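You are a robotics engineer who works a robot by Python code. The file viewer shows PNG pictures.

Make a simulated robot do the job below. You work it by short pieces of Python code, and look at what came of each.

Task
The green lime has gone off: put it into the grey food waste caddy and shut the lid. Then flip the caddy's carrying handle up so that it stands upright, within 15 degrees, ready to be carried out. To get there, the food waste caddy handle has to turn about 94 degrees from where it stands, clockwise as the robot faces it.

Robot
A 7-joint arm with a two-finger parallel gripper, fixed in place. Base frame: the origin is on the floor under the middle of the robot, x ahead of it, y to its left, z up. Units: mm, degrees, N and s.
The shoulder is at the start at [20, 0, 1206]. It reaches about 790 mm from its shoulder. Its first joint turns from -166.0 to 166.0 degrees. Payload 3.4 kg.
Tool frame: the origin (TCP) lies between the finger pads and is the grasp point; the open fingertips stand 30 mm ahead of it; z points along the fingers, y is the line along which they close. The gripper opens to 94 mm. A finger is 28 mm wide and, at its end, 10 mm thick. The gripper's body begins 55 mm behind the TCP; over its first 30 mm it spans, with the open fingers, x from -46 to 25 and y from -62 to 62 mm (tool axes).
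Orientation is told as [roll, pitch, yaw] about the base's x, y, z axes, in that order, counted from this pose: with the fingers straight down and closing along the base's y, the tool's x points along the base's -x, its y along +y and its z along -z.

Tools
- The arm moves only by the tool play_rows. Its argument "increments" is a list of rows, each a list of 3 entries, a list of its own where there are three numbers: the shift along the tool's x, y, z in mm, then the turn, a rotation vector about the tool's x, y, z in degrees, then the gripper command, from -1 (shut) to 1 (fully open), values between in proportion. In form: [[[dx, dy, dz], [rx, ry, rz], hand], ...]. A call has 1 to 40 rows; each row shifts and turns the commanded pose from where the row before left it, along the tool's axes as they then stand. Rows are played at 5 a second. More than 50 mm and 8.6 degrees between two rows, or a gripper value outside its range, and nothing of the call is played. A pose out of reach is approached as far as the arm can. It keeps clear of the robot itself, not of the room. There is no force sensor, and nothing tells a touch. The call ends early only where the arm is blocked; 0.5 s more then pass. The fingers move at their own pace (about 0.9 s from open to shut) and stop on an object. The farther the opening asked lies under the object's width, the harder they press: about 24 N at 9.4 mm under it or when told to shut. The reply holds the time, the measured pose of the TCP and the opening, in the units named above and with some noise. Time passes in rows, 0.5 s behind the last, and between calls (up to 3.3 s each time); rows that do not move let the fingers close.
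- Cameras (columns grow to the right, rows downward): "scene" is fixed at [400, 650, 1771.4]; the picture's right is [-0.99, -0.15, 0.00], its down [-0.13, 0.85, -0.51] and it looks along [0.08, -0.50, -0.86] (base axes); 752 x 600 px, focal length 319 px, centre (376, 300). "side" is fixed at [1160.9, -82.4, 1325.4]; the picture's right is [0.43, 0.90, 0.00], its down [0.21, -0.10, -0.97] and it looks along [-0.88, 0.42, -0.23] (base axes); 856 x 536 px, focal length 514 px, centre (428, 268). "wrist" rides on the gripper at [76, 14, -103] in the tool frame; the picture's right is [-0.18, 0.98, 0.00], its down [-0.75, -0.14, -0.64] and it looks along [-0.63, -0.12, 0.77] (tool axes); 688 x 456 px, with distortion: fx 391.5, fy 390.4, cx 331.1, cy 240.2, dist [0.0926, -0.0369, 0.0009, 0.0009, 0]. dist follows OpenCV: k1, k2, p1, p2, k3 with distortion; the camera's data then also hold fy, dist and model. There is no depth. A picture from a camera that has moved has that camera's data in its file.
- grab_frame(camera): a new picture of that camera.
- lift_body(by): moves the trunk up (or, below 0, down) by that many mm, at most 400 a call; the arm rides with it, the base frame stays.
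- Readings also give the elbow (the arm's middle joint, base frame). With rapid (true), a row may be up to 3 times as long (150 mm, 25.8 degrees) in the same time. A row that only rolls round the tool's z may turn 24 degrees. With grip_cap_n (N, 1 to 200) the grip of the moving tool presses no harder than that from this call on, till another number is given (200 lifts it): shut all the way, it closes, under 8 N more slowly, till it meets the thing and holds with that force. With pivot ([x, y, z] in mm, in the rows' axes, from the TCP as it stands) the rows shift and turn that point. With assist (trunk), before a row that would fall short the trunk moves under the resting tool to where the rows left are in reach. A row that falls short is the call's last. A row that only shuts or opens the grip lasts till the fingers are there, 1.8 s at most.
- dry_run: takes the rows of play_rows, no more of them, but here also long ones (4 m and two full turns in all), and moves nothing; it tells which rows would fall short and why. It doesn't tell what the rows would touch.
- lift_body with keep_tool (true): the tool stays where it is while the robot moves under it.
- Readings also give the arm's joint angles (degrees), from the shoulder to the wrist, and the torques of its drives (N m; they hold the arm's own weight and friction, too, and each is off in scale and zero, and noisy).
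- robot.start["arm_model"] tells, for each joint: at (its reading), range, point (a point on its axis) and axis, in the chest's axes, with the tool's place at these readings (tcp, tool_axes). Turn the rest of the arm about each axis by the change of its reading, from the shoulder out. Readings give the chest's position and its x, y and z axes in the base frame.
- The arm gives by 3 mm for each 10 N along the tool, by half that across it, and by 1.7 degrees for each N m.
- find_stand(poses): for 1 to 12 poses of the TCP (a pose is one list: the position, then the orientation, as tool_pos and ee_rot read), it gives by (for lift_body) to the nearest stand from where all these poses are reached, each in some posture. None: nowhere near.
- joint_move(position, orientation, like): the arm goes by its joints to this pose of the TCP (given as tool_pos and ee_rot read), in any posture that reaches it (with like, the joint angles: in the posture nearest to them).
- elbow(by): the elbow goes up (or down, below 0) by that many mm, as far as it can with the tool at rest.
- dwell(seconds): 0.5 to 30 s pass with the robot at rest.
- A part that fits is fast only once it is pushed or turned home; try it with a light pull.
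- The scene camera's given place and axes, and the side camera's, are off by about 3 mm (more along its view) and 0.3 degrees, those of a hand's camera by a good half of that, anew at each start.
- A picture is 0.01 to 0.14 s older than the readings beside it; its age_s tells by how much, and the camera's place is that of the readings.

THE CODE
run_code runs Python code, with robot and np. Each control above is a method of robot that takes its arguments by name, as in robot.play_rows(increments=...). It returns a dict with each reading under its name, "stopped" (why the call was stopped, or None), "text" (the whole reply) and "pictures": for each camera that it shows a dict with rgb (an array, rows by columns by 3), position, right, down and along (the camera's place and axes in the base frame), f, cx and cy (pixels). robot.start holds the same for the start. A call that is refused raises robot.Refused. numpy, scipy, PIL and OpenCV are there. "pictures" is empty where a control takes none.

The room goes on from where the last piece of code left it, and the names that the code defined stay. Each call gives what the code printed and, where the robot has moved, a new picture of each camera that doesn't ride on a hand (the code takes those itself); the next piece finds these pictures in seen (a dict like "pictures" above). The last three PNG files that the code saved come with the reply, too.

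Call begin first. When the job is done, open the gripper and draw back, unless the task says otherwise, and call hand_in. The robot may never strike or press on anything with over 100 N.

Request:
begin()

```text
The code runs in /workdir/runs/start0.
time_s: 0.0
tool_pos: [156.8, 236.1, 1372.5]
ee_rot: [0.0, 0.0, 0.1]
finger_gap: 93.8
joint angles: [-45.6, -2.9, 17.0, 89.7, 15.4, 93.2, 47.2]
joint torques: [0.09, -6.0, -0.1, -4.91, -0.13, 0.0, 0.01]
elbow: [24.8, 21.0, 1529.8]
trunk travel left (down, up): [-325.0, 61.0]
chest position: [0.6, 2.3, 1205.4]
chest axes: [[1.0, 0.0004, -0.0004], [-0.0004, 1.0, -0.0013], [0.0004, 0.0013, 1.0]]
at 0 s; pictures: scene, side
```

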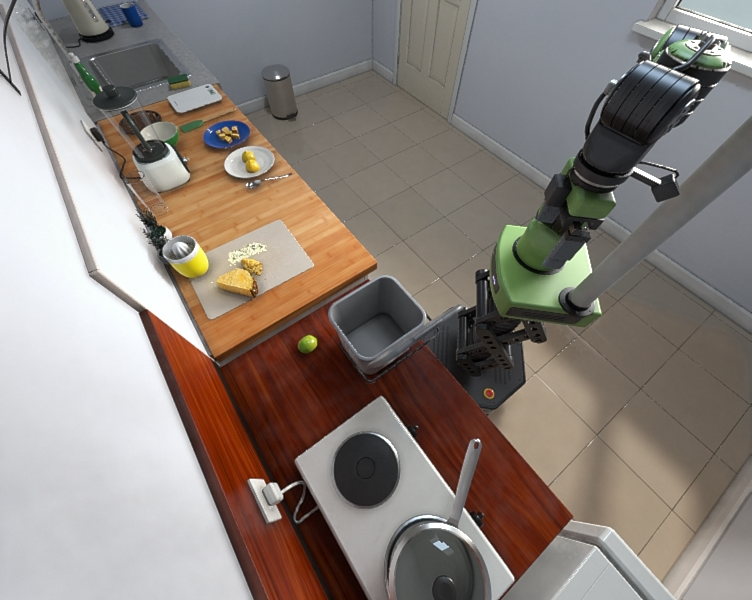

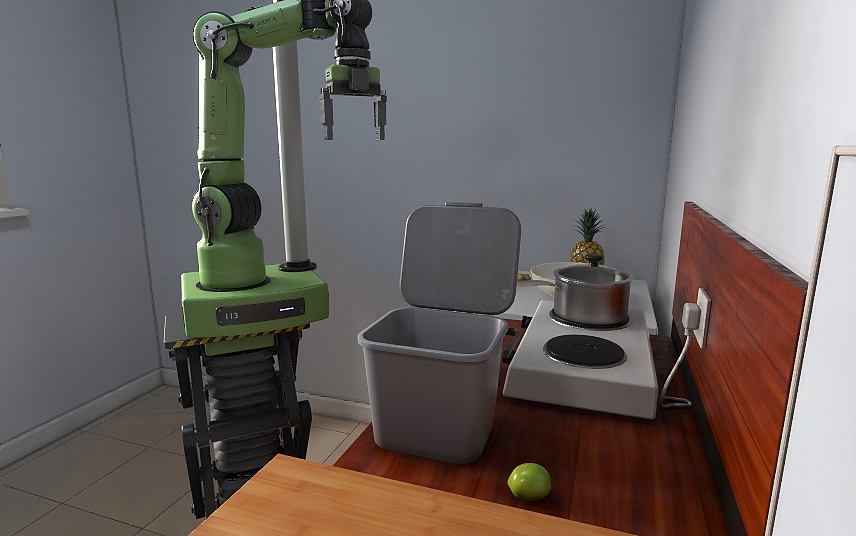

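```python
import numpy as np, cv2
from PIL import Image
s=robot.start
for k,v in s.items():
    if k!='pictures': print(k, v)
for k,p in s['pictures'].items():
    print(k,{a:b for a,b in p.items() if a!='rgb'})
def crop(p,box,sc,name):
    im=Image.fromarray(p['rgb']).crop(box); im=im.resize((int(im.width*sc),int(im.height*sc)),Image.BICUBIC); im.save(name)
crop(s['pictures']['scene'],(280,250,480,420),5,'a.png')
crop(s['pictures']['side'],(340,180,580,520),3.5,'b.png')
w=robot.grab_frame(camera='wrist')
print(w.keys()); 
Image.fromarray(w['pictures']['wrist']['rgb']).save('c.png')
print({a:b for a,b in w['pictures']['wrist'].items() if a!='rgb'})
```

```text
stopped None
text time_s: 0.0
tool_pos: [156.8, 236.1, 1372.5]
ee_rot: [0.0, 0.0, 0.1]
finger_gap: 93.8
joint angles: [-45.6, -2.9, 17.0, 89.7, 15.4, 93.2, 47.2]
joint torques: [0.09, -6.0, -0.1, -4.91, -0.13, 0.0, 0.01]
elbow: [24.8, 21.0, 1529.8]
trunk travel left (down, up): [-325.0, 61.0]
chest position: [0.6, 2.3, 1205.4]
chest axes: [[1.0, 0.0004, -0.0004], [-0.0004, 1.0, -0.0013], [0.0004, 0.0013, 1.0]]
time_s 0.0
tool_pos [156.8, 236.1, 1372.5]
ee_rot [0.0, 0.0, 0.1]
finger_gap 93.8
joint angles [-45.6, -2.9, 17.0, 89.7, 15.4, 93.2, 47.2]
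joint torques [0.09, -6.0, -0.1, -4.91, -0.13, 0.0, 0.01]
elbow [24.8, 21.0, 1529.8]
trunk travel left (down, up) [-325.0, 61.0]
chest position [0.6, 2.3, 1205.4]
chest axes [[1.0, 0.0004, -0.0004], [-0.0004, 1.0, -0.0013], [0.0004, 0.0013, 1.0]]
arm_model {'at': [-45.63, -2.87, 16.97, 89.69, 15.35, 93.16, 47.23], 'range': [[-164.0, 164.0], [-84.0, 118.0], [-147.0, 147.0], [2.0, 147.0], [-84.0, 84.0], [-115.0, 115.0], [-172.0, 172.0]], 'point': [[19.5, -1.4, -153.5], [19.5, -1.6, 0.8], [16.1, -5.2, 97.2], [23.9, 17.1, 324.0], [107.7, 179.9, 368.5], [156.3, 232.5, 372.6], [156.4, 232.6, 302.6]], 'axis': [[0.0004, 0.0013, -1.0], [-0.7148, 0.6993, 0.0006], [-0.0354, -0.0371, 0.9987], [-0.8876, 0.4605, -0.0144], [0.0379, 0.0419, -0.9984], [-0.7343, 0.6788, 0.0006], [0.0006, 0.0015, -1.0]], 'slides': [False, False, False, False, False, False, False], 'tcp': [156.4, 232.8, 167.6], 'tool_axes': [[-1.0, -0.0003, -0.0006], [-0.0003, 1.0, 0.0015], [0.0006, 0.0015, -1.0]]}
scene {'position': array([ 400. ,  650. , 1771.4]), 'right': array([-0.988 , -0.1546,  0.    ]), 'down': array([-0.1333,  0.8518, -0.5066]), 'along': array([ 0.0783, -0.5005, -0.8622]), 'f': 318.8, 'cx': 376.0, 'cy': 300.0, 'age_s': 0.076}
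wrist {'position': array([  81.5,  251.4, 1473.9]), 'right': array([ 1.829e-01,  9.831e-01, -9.000e-04]), 'down': array([ 0.7544, -0.1397,  0.6414]), 'along': array([ 0.6305, -0.1181, -0.7672]), 'f': 391.5, 'cx': 331.1, 'cy': 240.2, 'fy': 390.4, 'dist': array([ 0.0926, -0.0369,  0.0009,  0.0009,  0.    ]), 'model': 'radial', 'age_s': 0.05}
side {'position': array([1160.9,  -82.4, 1325.4]), 'right': array([0.4298, 0.9029, 0.    ]), 'down': array([ 0.2059, -0.098 , -0.9737]), 'along': array([-0.8791,  0.4185, -0.228 ]), 'f': 514.1, 'cx': 428.0, 'cy': 268.0, 'age_s': 0.12}
dict_keys(['stopped', 'text', 'taken', 'pictures'])
{'position': array([  81.5,  251.4, 1473.9]), 'right': array([ 1.829e-01,  9.831e-01, -9.000e-04]), 'down': array([ 0.7544, -0.1397,  0.6414]), 'along': array([ 0.6305, -0.1181, -0.7672]), 'f': 391.5, 'cx': 331.1, 'cy': 240.2, 'fy': 390.4, 'dist': array([ 0.0926, -0.0369,  0.0009,  0.0009,  0.    ]), 'model': 'radial', 'age_s': 0.05}
at 0 s; pictures: a.png, b.png, c.png
```

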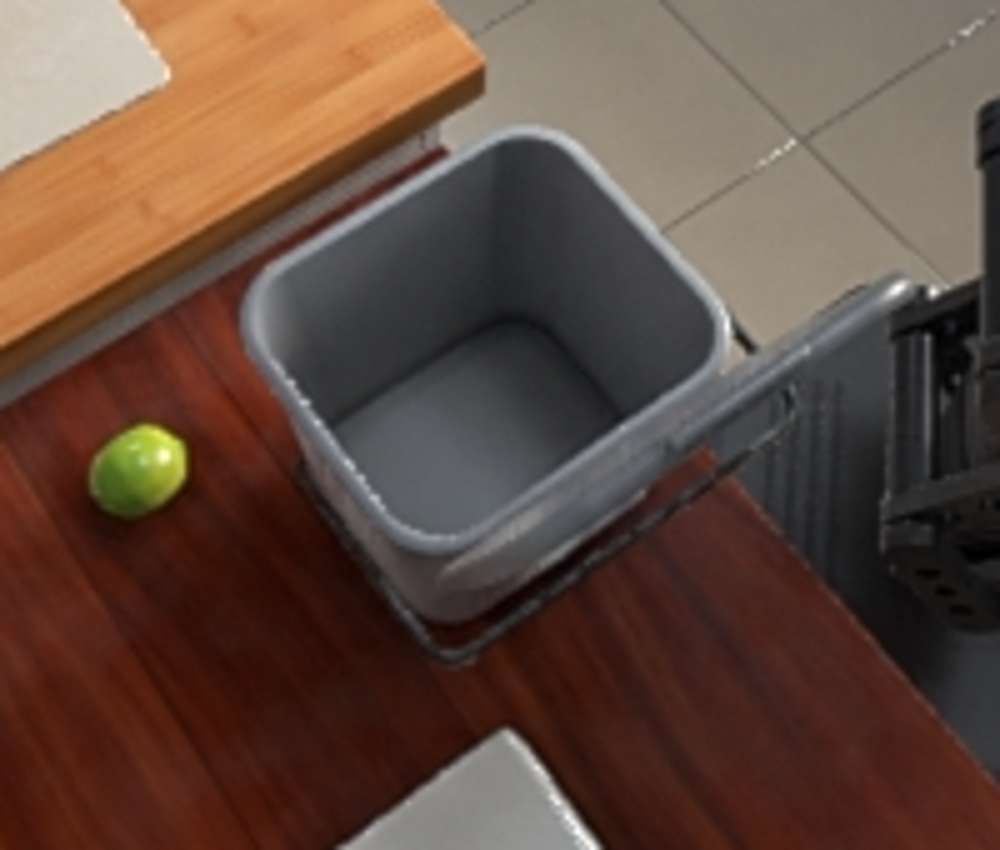

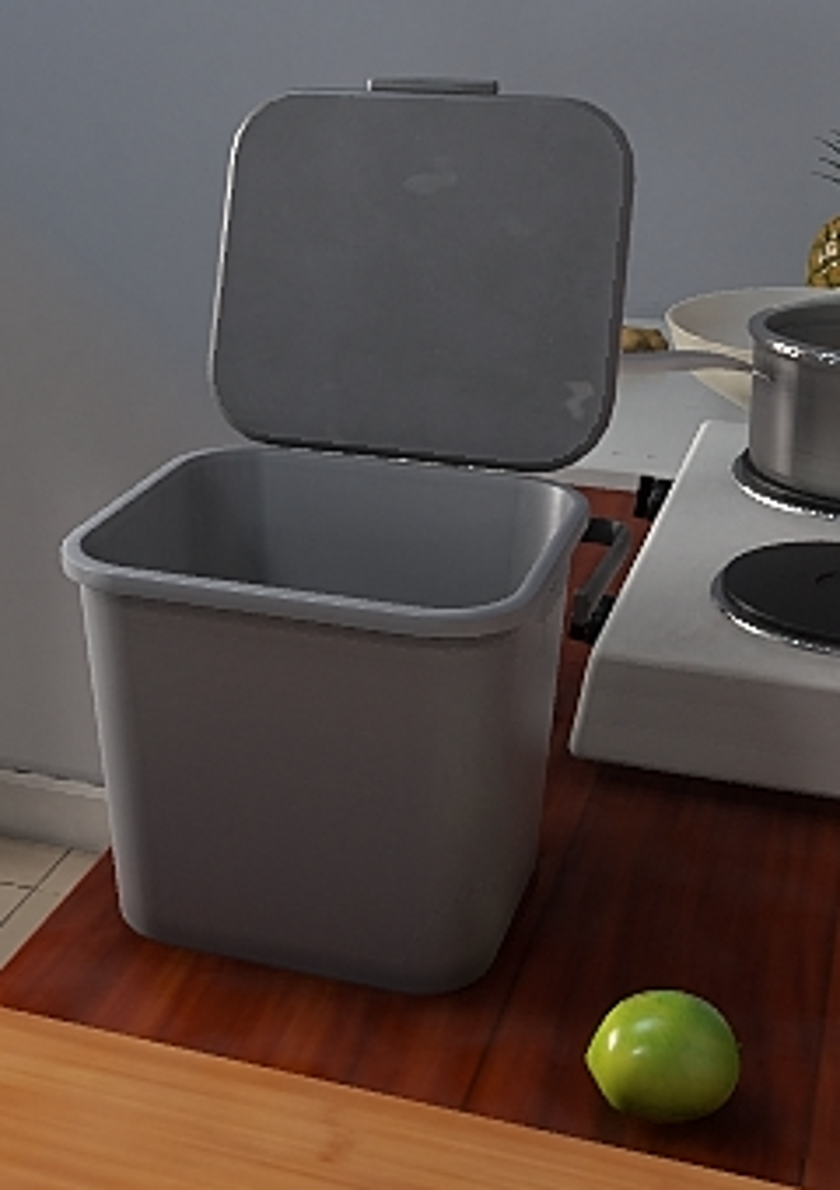

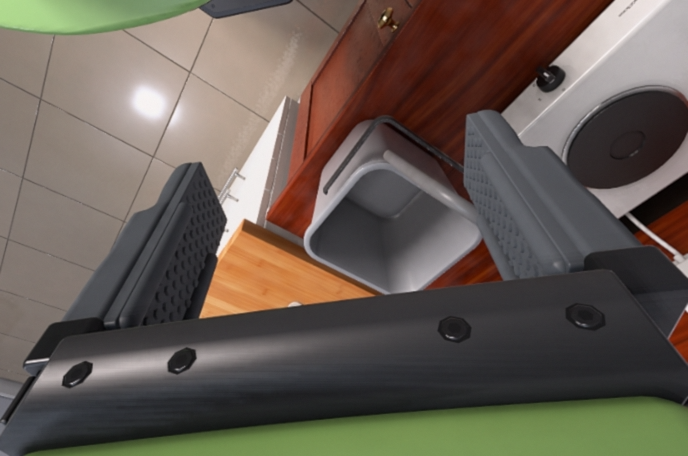

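```python
from scipy.spatial.transform import Rotation as Rot
def ray(p,u,v):
    if 'dist' in p:
        K=np.array([[p['f'],0,p['cx']],[0,p['fy'],p['cy']],[0,0,1]])
        x,y=cv2.undistortPoints(np.array([[[u,v]]],float),K,np.array(p['dist']))[0,0]
    else:
        x,y=(u-p['cx'])/p['f'],(v-p['cy'])/p['f']
    d=np.array(p['along'])+x*np.array(p['right'])+y*np.array(p['down'])
    return np.array(p['position'],float),d/np.linalg.norm(d)
def proj(p,X):
    X=np.atleast_2d(np.array(X,float))-p['position']
    c=np.stack([X@p['right'],X@p['down'],X@p['along']],1)
    if 'dist' in p:
        K=np.array([[p['f'],0,p['cx']],[0,p['fy'],p['cy']],[0,0,1]])
        return cv2.projectPoints(c,np.zeros(3),np.zeros(3),K,np.array(p['dist']))[0][:,0]
    return np.stack([p['cx']+p['f']*c[:,0]/c[:,2],p['cy']+p['f']*c[:,1]/c[:,2]],1)
def tri(*obs):
    A=np.zeros((3,3));b=np.zeros(3);rs=[]
    for p,u,v in obs:
        o,d=ray(p,u,v);M=np.eye(3)-np.outer(d,d);A+=M;b+=M@o;rs.append((o,M))
    X=np.linalg.solve(A,b)
    return X.round(1),[round(float(np.linalg.norm(M@(X-o))),1) for o,M in rs]
def onz(p,u,v,z):
    o,d=ray(p,u,v);return (o+d*(z-o[2])/d[2]).round(1)
S0=s['pictures']['scene'];D0=s['pictures']['side'];W0=w['pictures']['wrist']
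a=lambda x,y:(S0,280+x/5-.4,250+y/5-.4)
b=lambda x,y:(D0,340+x/3.5-.36,180+y/3.5-.36)
print('lime',tri(a(139,470),b(663,1056)))
print('tab',tri(a(735,400),b(432,85)))
print('handle corner',tri(a(455,660),b(620,527)))
print('handle pivot',tri(a(303,470),b(582,620)))
print('rim front-left',tri(a(540,130),b(68,560)))
print('rim front-right',tri(a(250,300),b(500,615)))
print('table corner',tri((S0,376,265),(D0,277,454)))
print('hob corner',tri(a(510,735),b(597,640)))
```

```text
lime (array([660.3, 312.1, 877.9]), [1.9, 1.9])
tab (array([ 344.1,  379.5, 1224.7]), [2.4, 2.4])
handle corner (array([ 446.4,  434. , 1008.2]), [0.8, 0.8])
handle pivot (array([ 539.4,  348.8, 1008.5]), [1.1, 1.1])
rim front-left (array([ 446.6,  141.3, 1039. ]), [0.5, 0.5])
rim front-right (array([ 582.5,  275.6, 1041.6]), [2.1, 2.1])
table corner (array([497.4,   6.5, 907.1]), [6.1, 6.1])
hob corner (array([415.7, 445.7, 931.8]), [2.1, 2.1])
at 0 s; pictures: none, as the robot has not moved
```

```python
for pt in [(270,265),(380,195),(490,130),(560,135),(640,215),(725,310),(710,370),(460,555),(400,540),(330,440),(245,330)]:
    print(pt,onz(*a(*pt),1042))
print()
for pt in [(65,545),(180,455),(250,445),(550,480),(590,505),(520,610),(470,620),(90,575)]:
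    print(pt,onz(*b(*pt),1042))
print('handle')
for pt in [(303,470),(440,660),(470,660),(790,425),(790,390),(735,320)]:
    print(pt,onz(*a(*pt),1008))
crop(W0,(280,90,500,310),4.5,'a.png')
print('lime size',np.linalg.norm(np.array([660,312,878])-D0['position'])/514/3.5*np.array([155,133]))
print(np.linalg.norm(np.array([660,312,878])-S0['position'])/319/5*np.array([106,86]))
```

```text
(270, 265) [ 575.6  251.8 1042. ]
(380, 195) [ 526.4  199.7 1042. ]
(490, 130) [ 474.   148.2 1042. ]
(560, 135) [ 435.1  145.5 1042. ]
(640, 215) [ 385.8  190.6 1042. ]
(725, 310) [ 336.1  241.6 1042. ]
(710, 370) [ 340.9  277.4 1042. ]
(460, 555) [ 450.7  394.  1042. ]
(400, 540) [ 480.3  391.  1042. ]
(330, 440) [ 524.   345.2 1042. ]
(245, 330) [ 579.8  291.6 1042. ]

(65, 545) [ 435.2  143.2 1042. ]
(180, 455) [ 335.9  236.9 1042. ]
(250, 445) [ 335.7  276.1 1042. ]
(550, 480) [ 451.5  386.4 1042. ]
(590, 505) [ 490.7  383.3 1042. ]
(520, 610) [ 584.8  285.9 1042. ]
(470, 620) [ 584.9  262.6 1042. ]
(90, 575) [ 474.1  141.7 1042. ]
handle
(303, 470) [ 540.2  349.5 1008. ]
(440, 660) [ 454.   435.7 1008. ]
(470, 660) [ 439.7  433.5 1008. ]
(790, 425) [ 294.2  285.5 1008. ]
(790, 390) [ 295.4  265.3 1008. ]
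(735, 320) [ 327.3  227.9 1008. ]
lime size [67.10556143 57.5809011 ]
[65.79000067 53.376793  ]
at 0 s; pictures: a.png
```

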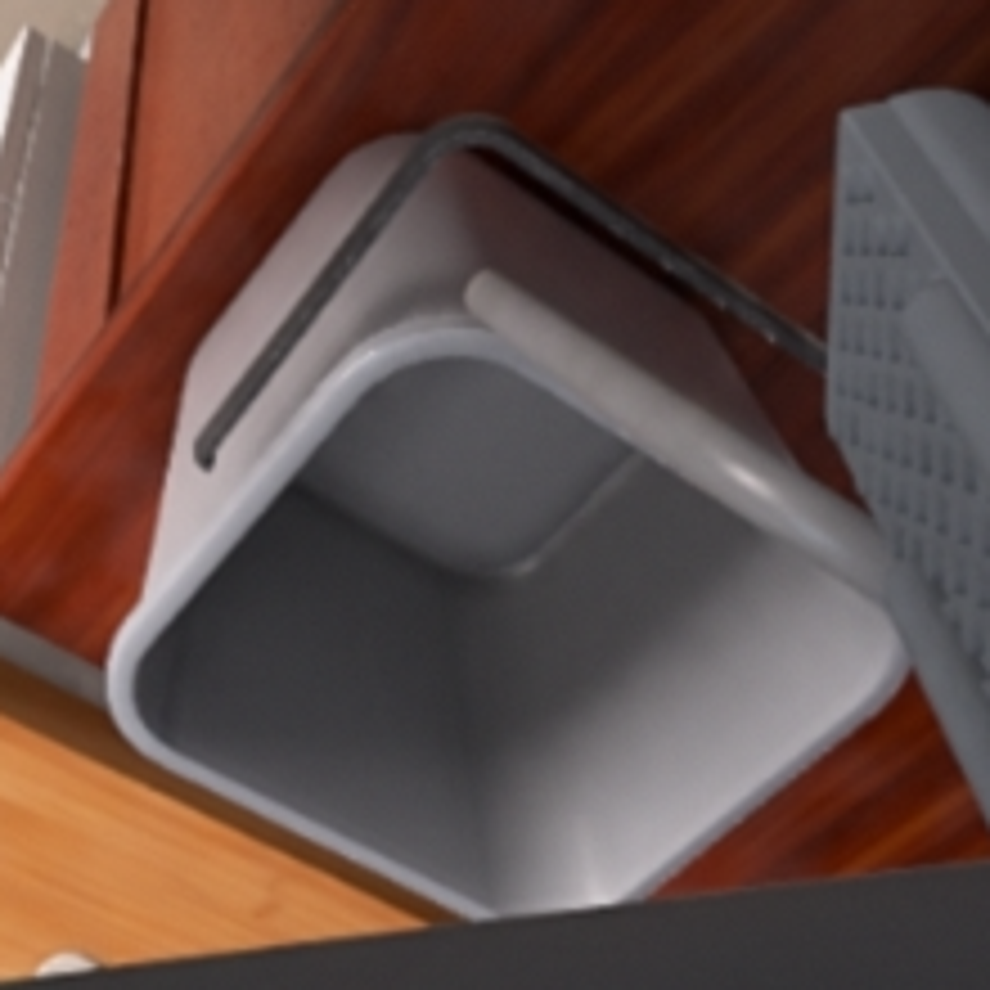

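```python
am=s['arm_model']
P0=np.array(am['point']);AX=np.array(am['axis']);AX/=np.linalg.norm(AX,axis=1)[:,None];Q0=np.array(am['at']);RNG=np.array(am['range'])
TCP0=np.array(am['tcp']);RT0=np.array(am['tool_axes']).T
def rodr(a,t):
    K=np.array([[0,-a[2],a[1]],[a[2],0,-a[0]],[-a[1],a[0],0]]);return np.eye(3)+np.sin(t)*K+(1-np.cos(t))*K@K
def fk(q,cz=1205.4):
    R=np.eye(3);t=np.array([0.6,2.3,cz]);Ts=[];pts=[]
    for i in range(7):
        pts.append(R@P0[i]+t)
        Ri=rodr(AX[i],np.radians(q[i]-Q0[i]))
        t=t+R@(P0[i]-Ri@P0[i]);R=R@Ri;Ts.append((R,t))
    return R@TCP0+t,R@RT0,np.array(pts),Ts
RB=np.diag([-1.,1,-1])
def rpy2R(e): return Rot.from_euler('xyz',e,degrees=True).as_matrix()@RB
def R2rpy(R): return Rot.from_matrix(R@RB).as_euler('xyz',degrees=True)
print(fk(Q0)[:3])
print(fk(np.zeros(7))[:3])
ang=np.radians(45.5);E1=np.array([np.cos(ang),np.sin(ang),0]);E2=np.array([-np.sin(ang),np.cos(ang),0]);EZ=np.array([0,0,1.]);C=np.array([460,268,0.])
def toC(X): X=np.array(X,float)-C; return np.stack([X@E1,X@E2,X@EZ],-1).round(1)
def frC(c): c=np.array(c,float); return C+c[...,0:1]*E1+c[...,1:2]*E2+c[...,2:3]*EZ
print('wood corner top',tri(a(484,62),(D0,278,454)))
for z in (900,915):
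  print(z,[toC(onz(*a(*p),z)) for p in [(484,62),(0,345)]],[toC(onz(D0,*p,z)) for p in [(278,454),(630,535)]])
print('counter corner', [toC(onz(*a(*p),853)) for p in [(445,150),(715,455),(1000,770)]],[toC(onz(D0,*p,853)) for p in [(333,465),(372,423)]])
print('bottom',[toC(onz(*b(*p),853)) for p in [(120,905),(150,940),(420,995),(480,980),(535,875)]])
print('splash',toC(onz(S0,220,368,853)),toC(onz(D0,730,535,853)))
crop(D0,(170,0,410,290),4,'a.png')
crop(S0,(520,0,752,290),4,'b.png')
```

```text
(array([ 157. ,  235.1, 1373. ]), array([[-1.0e+00, -3.0e-04,  6.0e-04],
       [-3.0e-04,  1.0e+00,  1.5e-03],
       [-6.0e-04,  1.5e-03, -1.0e+00]]), array([[ 2.0100e+01,  9.0000e-01,  1.0519e+03],
       [ 2.0100e+01,  7.0000e-01,  1.2062e+03],
       [ 1.6700e+01, -2.9000e+00,  1.3026e+03],
       [ 2.4500e+01,  1.9400e+01,  1.5294e+03],
       [ 1.0830e+02,  1.8220e+02,  1.5739e+03],
       [ 1.5690e+02,  2.3480e+02,  1.5780e+03],
       [ 1.5700e+02,  2.3490e+02,  1.5080e+03]]))
(array([ 1.98283390e+01, -3.93564313e-01,  1.99011598e+03]), array([[ 1.00000008e+00, -5.78781954e-05, -5.43090007e-04],
       [ 5.62425960e-05,  1.00000025e+00, -1.35559704e-03],
       [ 5.42716162e-04,  1.35538562e-03,  1.00000024e+00]]), array([[ 2.01000000e+01,  9.00000000e-01,  1.05190000e+03],
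       [ 2.00818619e+01,  6.55702773e-01,  1.20619994e+03],
       [ 2.00419098e+01,  5.03133729e-01,  1.30272690e+03],
       [ 5.44780322e+01,  2.96296509e-01,  1.52813870e+03],
       [ 1.99711138e+01,  8.06422156e-03,  1.71338373e+03],
       [ 1.98943700e+01, -6.72109395e-02,  1.78511600e+03],
       [ 1.98206552e+01, -2.08087717e-01,  1.85511596e+03]]))
wood corner top (array([499.3,   3.4, 911.9]), [0.9, 0.9])
900 [array([-165.6, -220.2,  900. ]), array([ 201.7, -223.5,  900. ])] [array([-174. , -197.8,  900. ]), array([ 294.9, -202.5,  900. ])]
915 [array([-158.8, -211.1,  915. ]), array([ 202.2, -214.3,  915. ])] [array([-159.3, -217.1,  915. ]), array([ 293. , -221.6,  915. ])]
counter corner [array([-119.7, -203.9,  853. ]), array([-120.4,   81.2,  853. ]), array([-123.7,  321.3,  853. ])] [array([-123.2, -134.5,  853. ]), array([-119.3,   -3. ,  853. ])]
bottom [array([-95.5, -46.3, 853. ]), array([-70. , -68.5, 853. ]), array([ 59.1, -68.7, 853. ]), array([ 81.2, -49.3, 853. ]), array([ 86. ,  44.7, 853. ])]
splash [ 420.  -210.9  853. ] [ 419.2 -101.6  853. ]
at 0 s; pictures: a.png, b.png
```

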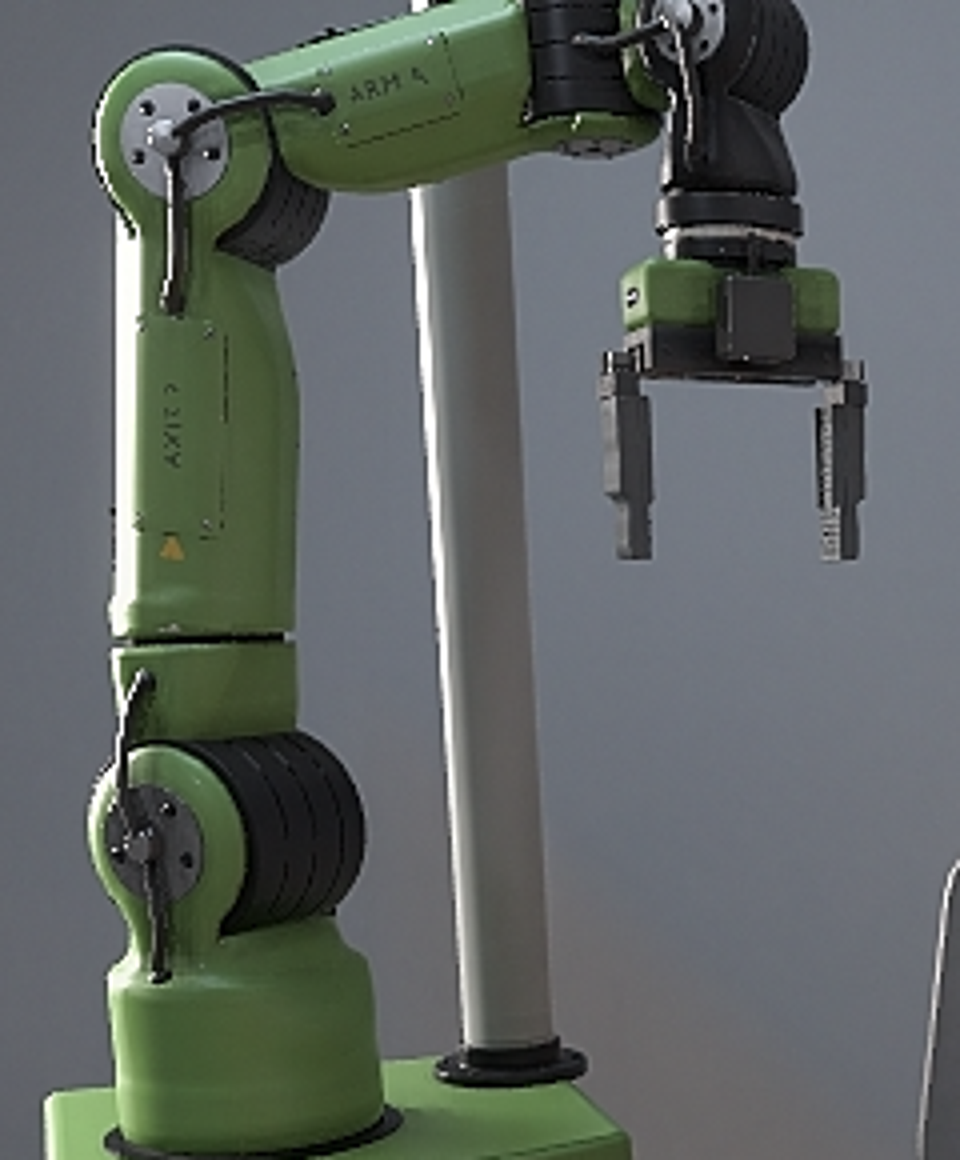

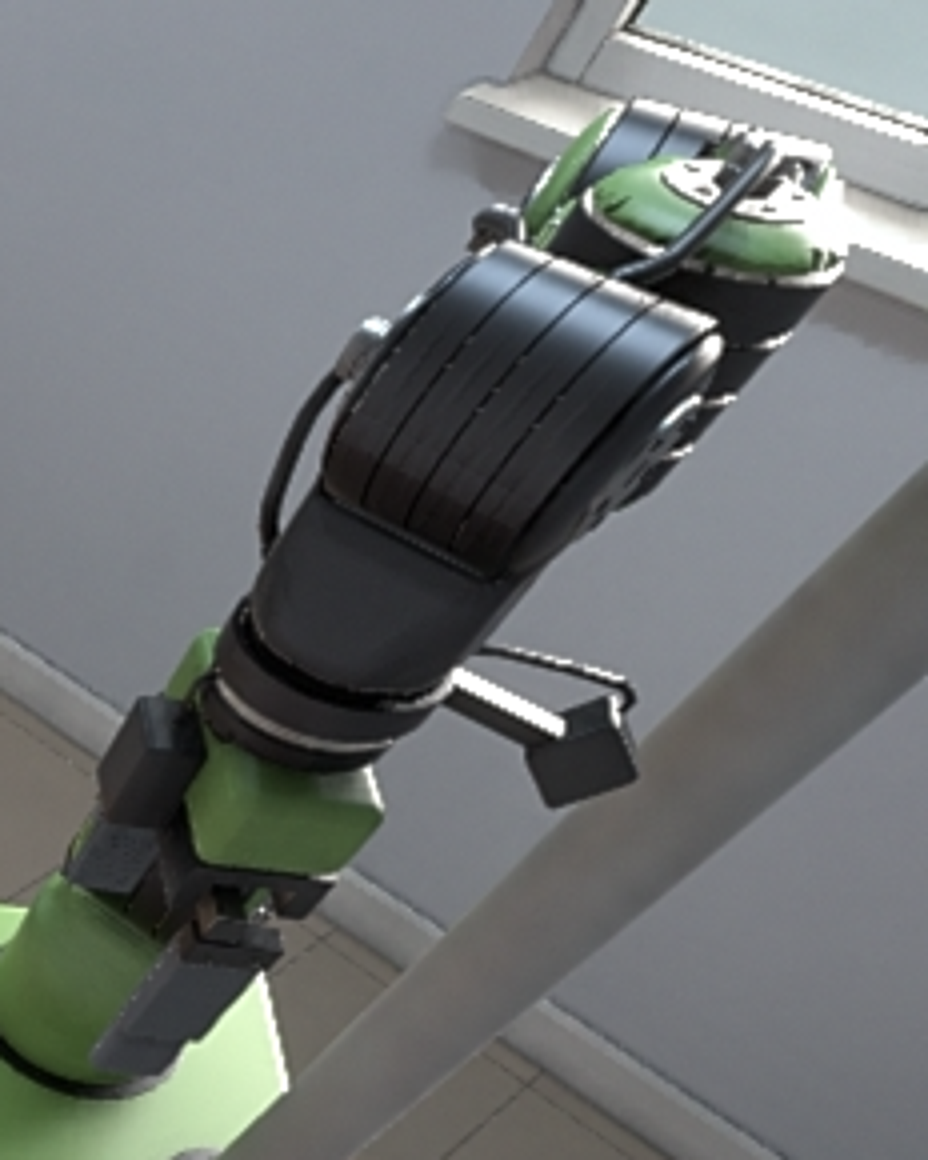

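```python
from scipy.optimize import minimize
import time
ang=np.radians(45.0);E1=np.array([np.cos(ang),np.sin(ang),0]);E2=np.array([-np.sin(ang),np.cos(ang),0])
def toCf(X): X=np.array(X,float)-C; return np.stack([X@E1,X@E2,X@EZ],-1)
def sdbox(P,lo,hi):
    lo=np.array(lo,float);hi=np.array(hi,float);q=np.abs(P-(lo+hi)/2)-(hi-lo)/2
    return np.linalg.norm(np.maximum(q,0),axis=1)+np.minimum(q.max(1),0)
def sdrr(P,hx,hy,r,z0,z1):
    q=np.stack([np.abs(P[:,0])-hx+r,np.abs(P[:,1])-hy+r],1)
    d=np.linalg.norm(np.maximum(q,0),axis=1)+np.minimum(q.max(1),0)-r
    dz=np.maximum(z0-P[:,2],P[:,2]-z1)
    w=np.stack([d,dz],1);return np.linalg.norm(np.maximum(w,0),axis=1)+np.minimum(w.max(1),0)
def env(X,sh=(0,0)):
    P=toCf(X);Pc=P-np.array([sh[0],sh[1],0])
    t=np.clip((P[:,2]-853)/(1042-853),0,1)
    d={'body':sdrr(Pc,87+t*13,70+t*14,30,853,1042),'rim':sdrr(Pc,105,90,36,1032,1044),
     'lid':sdbox(Pc,(-105,85,1042),(105,165,1230)),'handle':sdbox(Pc,(-117,-5,1000),(117,135,1016)),
     'wood':sdbox(P,(-160,-900,0),(500,-214,913)),'counter':sdbox(P,(-122,-214,0),(420,700,853)),'hob':sdbox(P,(90,140,853),(380,650,945))}
    return d
def tool_sph(gap):
    S=[]
    for sg in(-1,1):
        for z in np.arange(-50,26,12.5):
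            for x in(-9,9):
                S.append((x,sg*(gap/2+5),z,5))
                if z<0:S.append((x,sg*(gap/2+12),z,5))
        for x in(-17,17):
            for z in(-63,-80,-97):
                for y in(14,28,42): S.append((x,sg*y,z,8))
            S.append((x*.6,sg*(gap/2+9),-60,7))
        for z in(-68,-95): S.append((-40,sg*11,z,6))
    S+= [(80,14,-108,22),(55,8,-120,10),(0,0,-125,33),(0,0,-150,33),(0,0,-175,33)]
    return np.array(S,float)
def arm_sph(q,cz,gap):
    p,R,J,Ts=fk(q,cz);S=tool_sph(gap)
    X=[p+S[:,:3]@R.T];r=[S[:,3]]
    ax=[Ts[i][0]@AX[i] for i in range(7)]
    for i,hl,rr in((5,14,36),(4,20,36),(3,18,47)):
        X.append(np.array([J[i]+ax[i]*hl,J[i]-ax[i]*hl]));r.append([rr,rr])
    for t in np.linspace(0,1,8): X.append([J[3]*(1-t)+J[4]*t]);r.append([44])
    for t in np.linspace(0,1,6): X.append([J[2]*(1-t)+J[3]*t]);r.append([50])
    return np.vstack(X),np.concatenate(r),p,R
def clear(q,cz,gap,sh=(0,0)):
    X,r,p,R=arm_sph(q,cz,gap);d=env(X,sh)
    return {k:(v-r) for k,v in d.items()},p,R
L=np.array([660.3,312.1,878.])
def solve(x0,zoff,gap,sh,maxtilt=25):
    def cons(x):
        d,p,R=clear(x[:7],x[7]*10,gap,sh)
        cc=np.min([d[k] for k in d if k!='counter'],0)
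        l=R.T@(L-p)
        return np.concatenate([cc-x[8],d['counter']-4,[4-l[0],l[0]+4,1-l[1],l[1]+1,zoff-l[2],l[2]+5,100*(np.sin(np.radians(maxtilt))-R[2,1]),100*(np.sin(np.radians(maxtilt))+R[2,1])]])
    r=minimize(lambda x:-x[8],x0,jac=lambda x:-np.eye(9)[8],constraints={'type':'ineq','fun':cons},bounds=[(a+3,b-3) for a,b in RNG]+[(89,126),(-100,60)],method='SLSQP',options={'maxiter':120})
    return r.x,cons(r.x).min()
rng=np.random.default_rng(0);t0=time.time();res=[]
for i in range(24):
    x0=np.array([-20+rng.normal()*8,80+rng.normal()*10,rng.uniform(-140,140),25,rng.normal()*20,rng.normal()*30,rng.uniform(-160,160),105+rng.normal()*6,0])
    x,v=solve(x0,15,72,(0,0))
    if v>-.3: res.append(x)
    if time.time()-t0>50:break
res.sort(key=lambda x:-x[8])
np.set_printoptions(suppress=True,linewidth=160)
for x in res[:10]:
    d,p,R=clear(x[:7],x[7]*10,72);print(x.round(1),toCf(C+R[:,2]).round(2),toCf(C+R[:,0]).round(2),{k:round(v.min()) for k,v in d.items()})
print(time.time()-t0,i)
```

```text
[ -3.9  85.5  61.1  25.9   2.   41.1 111.4  98.6  21.2] [ 0.84  0.32 -0.43] [0.44 0.06 0.9 ] {'body': 21, 'rim': 26, 'lid': 149, 'handle': 67, 'wood': 21, 'counter': 4, 'hob': 201}
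[ -3.7  84.7  61.8  26.3   3.2  41.1 110.9  97.8  21.2] [ 0.84  0.32 -0.43] [0.44 0.06 0.9 ] {'body': 21, 'rim': 26, 'lid': 150, 'handle': 68, 'wood': 21, 'counter': 4, 'hob': 201}
[ -14.2   92.8 -132.     6.1   18.7  -58.2  -44.7   96.5   21.1] [ 0.85  0.31 -0.43] [0.44 0.05 0.9 ] {'body': 21, 'rim': 44, 'lid': 148, 'handle': 70, 'wood': 21, 'counter': 5, 'hob': 202}
[ -2.6  89.4  83.7  25.7  23.2  35.7  85.1 100.2  20.7] [ 0.86  0.31 -0.41] [0.41 0.05 0.91] {'body': 21, 'rim': 21, 'lid': 157, 'handle': 70, 'wood': 21, 'counter': 6, 'hob': 202}
[ -7.1  84.5  43.1  19.3 -12.7  46.1 -43.7  98.9  19.1] [ 0.81  0.3  -0.51] [-0.54 -0.   -0.84] {'body': 19, 'rim': 21, 'lid': 133, 'handle': 62, 'wood': 22, 'counter': 4, 'hob': 204}
[ -7.1  84.5  43.1  19.3 -12.7  46.1 -43.7  99.   19.1] [ 0.81  0.3  -0.51] [-0.54 -0.   -0.84] {'body': 19, 'rim': 21, 'lid': 133, 'handle': 62, 'wood': 22, 'counter': 4, 'hob': 204}
[ -25.4   90.1  -80.3   15.2  -46.6  -20.  -112.9  108.4  -11.1] [ 0.76  0.02 -0.65] [ 0.64 -0.15  0.75] {'body': -11, 'rim': -11, 'lid': 92, 'handle': 35, 'wood': 49, 'counter': 5, 'hob': 197}
[ -28.1   94.6 -137.8    8.4  -31.   -43.6  107.3  108.7  -27.5] [ 0.66 -0.07 -0.74] [-0.75 -0.11 -0.66] {'body': -26, 'rim': -28, 'lid': 58, 'handle': 9, 'wood': 53, 'counter': 4, 'hob': 191}
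[-49.6  88.4 -74.7  20.1  -0.1  50.1 -96.8  94.2 -31.2] [ 0.42 -0.88 -0.24] [ 0.1  -0.22  0.97] {'body': -31, 'rim': 22, 'lid': 57, 'handle': 3, 'wood': 69, 'counter': 4, 'hob': 20}
[ -18.8   97.8  144.    11.9   35.9  -37.2 -139.7  110.3  -41. ] [ 0.64 -0.19 -0.74] [-0.74  0.1  -0.67] {'body': -41, 'rim': -41, 'lid': 70, 'handle': 21, 'wood': 54, 'counter': 6, 'hob': 179}
16.30444860458374 23
at 0 s; pictures: none, as the robot has not moved
```

```python
def solve2(x0,zoff,gap,maxtilt=15,L=L,minq4=22):
    def cons(x):
        X,r,p,R=arm_sph(x[:7],x[7]*10,gap);out=[]
        for dz in (0,40,80,110,140,170):
            d=env(X+EZ*dz)
            out.append(np.min([d[k]-r for k in d if k!='counter'],0))
            if dz==0: cn=d['counter']-r
        l=R.T@(L-p)
        return np.concatenate([np.min(out,0)-x[8],cn-6,[3-l[0],l[0]+3,.3-l[1],l[1]+.3,zoff-l[2],l[2]+5,100*(np.sin(np.radians(maxtilt))-R[2,1]),100*(np.sin(np.radians(maxtilt))+R[2,1]),x[3]-minq4]])
    r=minimize(lambda x:-x[8],x0,jac=lambda x:-np.eye(9)[8],constraints={'type':'ineq','fun':cons},bounds=[(a+3,b-3) for a,b in RNG]+[(89,126),(-100,60)],method='SLSQP',options={'maxiter':120})
    return r.x,cons(r.x).min()
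for zo in (10,15):
  for m4 in (22,28):
    x,v=solve2(res[0],zo,72,minq4=m4)
    d,p,R=clear(x[:7],x[7]*10,72);print(zo,m4,round(v,2),x.round(1),toCf(C+R[:,2]).round(2),toCf(C+R[:,1]).round(2),{k:round(v.min()) for k,v in d.items()})
xg,v=solve2(res[0],14,72,minq4=26)
qg=xg[:7];print(xg.round(1))
for t in np.linspace(0,1,11):
    d,p,R=clear(Q0*(1-t)+qg*t,1260,94);print(round(t,1),p.round(),min((round(v.min()),k) for k,v in d.items()))
```

```text
10 22 -0.0 [ -4.7  85.9  65.4  22.    1.9  44.2 103.1  95.9   5.8] [ 0.86  0.35 -0.37] [ 0.37 -0.93 -0.  ] {'body': 22, 'rim': 41, 'lid': 150, 'handle': 69, 'wood': 6, 'counter': 6, 'hob': 198}
10 28 -0.0 [ -2.2  84.9  65.9  28.    1.3  40.  103.7  95.6   4.9] [ 0.87  0.34 -0.36] [ 0.36 -0.93 -0.  ] {'body': 21, 'rim': 45, 'lid': 163, 'handle': 78, 'wood': 5, 'counter': 6, 'hob': 198}
15 22 -0.0 [ -4.3  85.1  59.9  22.   -0.   46.9 113.4  97.5   5.6] [ 0.83  0.35 -0.43] [ 0.34 -0.93 -0.1 ] {'body': 23, 'rim': 32, 'lid': 148, 'handle': 70, 'wood': 16, 'counter': 6, 'hob': 203}
15 28 -0.0 [ -2.1  83.8  60.4  28.   -0.   42.6 113.7  97.3   4.4] [ 0.84  0.34 -0.43] [ 0.33 -0.94 -0.11] {'body': 22, 'rim': 35, 'lid': 159, 'handle': 78, 'wood': 17, 'counter': 6, 'hob': 203}
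[ -3.1  84.1  59.4  26.   -0.   43.8 113.5  97.6   4.5]
0.0 [ 157.  235. 1428.] (197, 'lid')
0.1 [ 194.  282. 1413.] (169, 'lid')
0.2 [ 232.  324. 1394.] (137, 'lid')
0.3 [ 274.  361. 1373.] (102, 'lid')
0.4 [ 318.  390. 1351.] (76, 'lid')
0.5 [ 366.  411. 1328.] (51, 'lid')
0.6 [ 420.  420. 1304.] (27, 'lid')
0.7 [ 478.  416. 1279.] (5, 'lid')
0.8 [ 539.  396. 1250.] (11, 'lid')
0.9 [ 600.  359. 1215.] (72, 'lid')
1.0 [ 656.  301. 1171.] (122, 'rim')
at 0 s; pictures: none, as the robot has not moved
```

```python
state={}
def upd(r,show=True):
    state.update({k:r[k] for k in r if k not in('pictures','text')})
    if show: print('t',r.get('time_s'),'stop',r['stopped'],'pos',r['tool_pos'],'C',toC(r['tool_pos']),'rot',r['ee_rot'],'gap',r['finger_gap'],'\n  q',r['joint angles'],'cz',r['chest position'][2],'tq',r['joint torques'])
    return r
upd(s)
def cur(): return np.array(state['tool_pos']),rpy2R(state['ee_rot'])
def qcur(): return np.array(state['joint angles']),state['chest position'][2]
def chk(qa,qb,cz,gap=94,n=11,envf=None):
    out=[]
    for t in np.linspace(0,1,n):
        d,p,R=clear(qa*(1-t)+qb*t,cz,gap);out.append(min((round(v.min()),k) for k,v in d.items()))
    return out
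def jm(q):
    p,R,_,_=fk(q,qcur()[1]);return upd(robot.joint_move(position=p.tolist(),orientation=R2rpy(R).tolist(),like=[float(v) for v in q]))
q1=np.array([5,30,40,70,5,70,85.])
q2=qg.copy();q2[0]+=3
print(chk(Q0,q1,1205));print(chk(q1,q2,1205));print(fk(q1)[0],fk(q2)[0])
```

```text
t 0.0 stop None pos [156.8, 236.1, 1372.5] C [-237.   191.8 1372.5] rot [0.0, 0.0, 0.1] gap 93.8 
  q [-45.6, -2.9, 17.0, 89.7, 15.4, 93.2, 47.2] cz 1205.4 tq [0.09, -6.0, -0.1, -4.91, -0.13, 0.0, 0.01]
[(153, 'lid'), (129, 'lid'), (108, 'lid'), (94, 'lid'), (87, 'lid'), (80, 'lid'), (70, 'lid'), (57, 'lid'), (56, 'lid'), (70, 'lid'), (92, 'lid')]
[(92, 'lid'), (90, 'lid'), (88, 'lid'), (89, 'lid'), (93, 'lid'), (99, 'lid'), (108, 'lid'), (120, 'lid'), (104, 'rim'), (88, 'rim'), (74, 'rim')]
[ 451.57540077  208.5103762  1298.05208421] [ 671.33810208  267.73682973 1116.5027944 ]
at 0 s; pictures: none, as the robot has not moved
```

```python
upd(robot.lift_body(by=45))
qa=np.array([0,5,25,85,10,88,65.])
print(chk(Q0,qa,1250),chk(qa,q1,1250))
jm(qa)
jm(q1)
def wpic(name='w.png',sc=1.5):
    p=robot.grab_frame(camera='wrist')['pictures']['wrist']
    crop(p,(0,0,688,456),sc,name);return p
W1=wpic()
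```

```text
t 1.2 stop None pos [157.7, 236.3, 1415.8] C [-236.2  191.3 1415.8] rot [-0.1, 0.0, 0.1] gap 93.8 
  q [-44.3, -2.8, 18.2, 89.7, 15.3, 93.2, 47.2] cz 1251.0 tq [0.18, -6.5, 0.18, -5.07, -0.09, 0.03, 0.06]
[(189, 'lid'), (177, 'lid'), (169, 'lid'), (164, 'lid'), (160, 'lid'), (157, 'lid'), (154, 'lid'), (154, 'lid'), (155, 'lid'), (162, 'lid'), (173, 'lid')] [(173, 'lid'), (168, 'lid'), (164, 'lid'), (162, 'lid'), (160, 'lid'), (148, 'lid'), (138, 'lid'), (129, 'lid'), (123, 'lid'), (119, 'lid'), (115, 'lid')]
t 3.8 stop None pos [322.2, 120.5, 1400.9] C [-201.7   -6.9 1400.9] rot [2.7, 1.2, -50.0] gap 93.8 
  q [-1.3, 5.4, 26.4, 84.2, 21.4, 88.5, 56.2] cz 1249.6 tq [-0.47, -8.38, 0.18, -5.09, -0.05, -0.03, -0.06]
t 5.3 stop None pos [451.1, 209.4, 1342.4] C [ -47.7  -35.1 1342.4] rot [15.8, 17.0, -59.0] gap 93.8 
  q [6.5, 30.8, 46.6, 69.8, 17.3, 69.8, 76.7] cz 1250.5 tq [0.23, -12.77, 2.63, -4.88, -0.7, -0.31, -0.03]
at 5 s; pictures: scene, side, w.png
```

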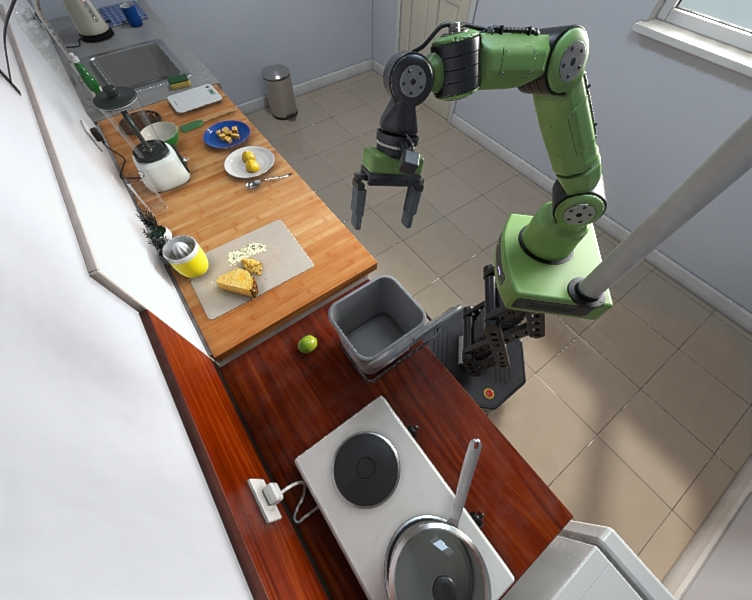

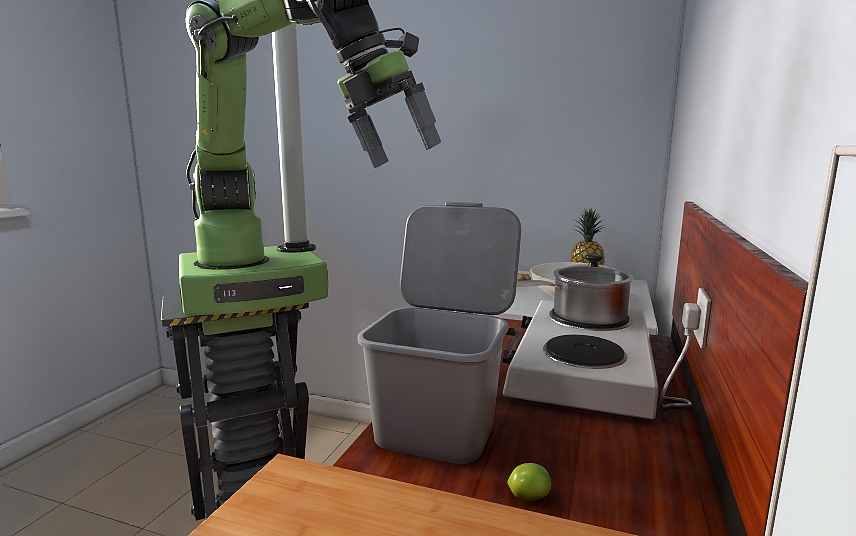

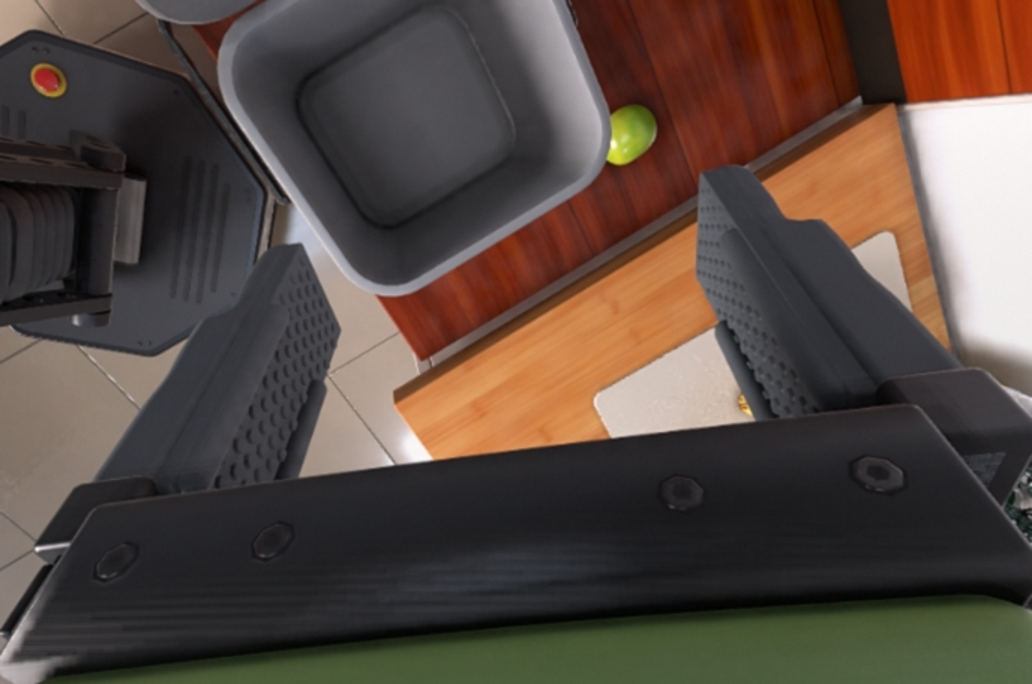

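```python
jm(q2)
print(q2.round(1))
W2=wpic()
def rr(hx,hy,r,z,n=8):
    pts=[]
    for k,(sx,sy) in enumerate([(1,1),(-1,1),(-1,-1),(1,-1)]):
        for t in np.linspace(0,90,n)+90*k:
            pts.append((sx*(hx-r)+r*np.cos(np.radians(t)),sy*(hy-r)+r*np.sin(np.radians(t)),z))
    return np.array(pts+[pts[0]])
def overlay(p,curves,name,box=None,sc=2):
    h,wd=p['rgb'].shape[:2];box=box or (0,0,wd,h)
    im=Image.fromarray(p['rgb']).crop(box);im=np.array(im.resize((int(im.width*sc),int(im.height*sc)),Image.BICUBIC))
    for X in curves:
        uv=((proj(p,X)+.5-np.array(box[:2]))*sc).astype(int)
        if len(uv)==1: cv2.circle(im,tuple(int(v) for v in uv[0]),4,(255,0,255),1)
        else: cv2.polylines(im,[uv.reshape(-1,1,2).astype(np.int32)],False,(255,0,255),1)
    Image.fromarray(im).save(name)
cv=[frC(rr(105,90,36,1042)),[L],frC([(e,-214,912) for e in np.linspace(-160,400,20)])]
overlay(W1,cv,'a.png',(100,0,560,300),2.5);overlay(W2,cv,'w.png',None,1.7)
```

```text
t 7.6 stop None pos [670.9, 267.6, 1161.9] C [ 148.8 -149.4 1161.9] rot [-12.0, 63.5, -129.0] gap 93.8 
  q [1.5, 83.3, 58.7, 30.1, -1.5, 41.4, 114.5] cz 1253.8 tq [0.23, -21.95, 3.91, -2.44, -1.92, -0.44, -0.04]
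[ -0.1  84.1  59.4  26.   -0.   43.8 113.5]
at 8 s; pictures: scene, side, a.png, w.png
```

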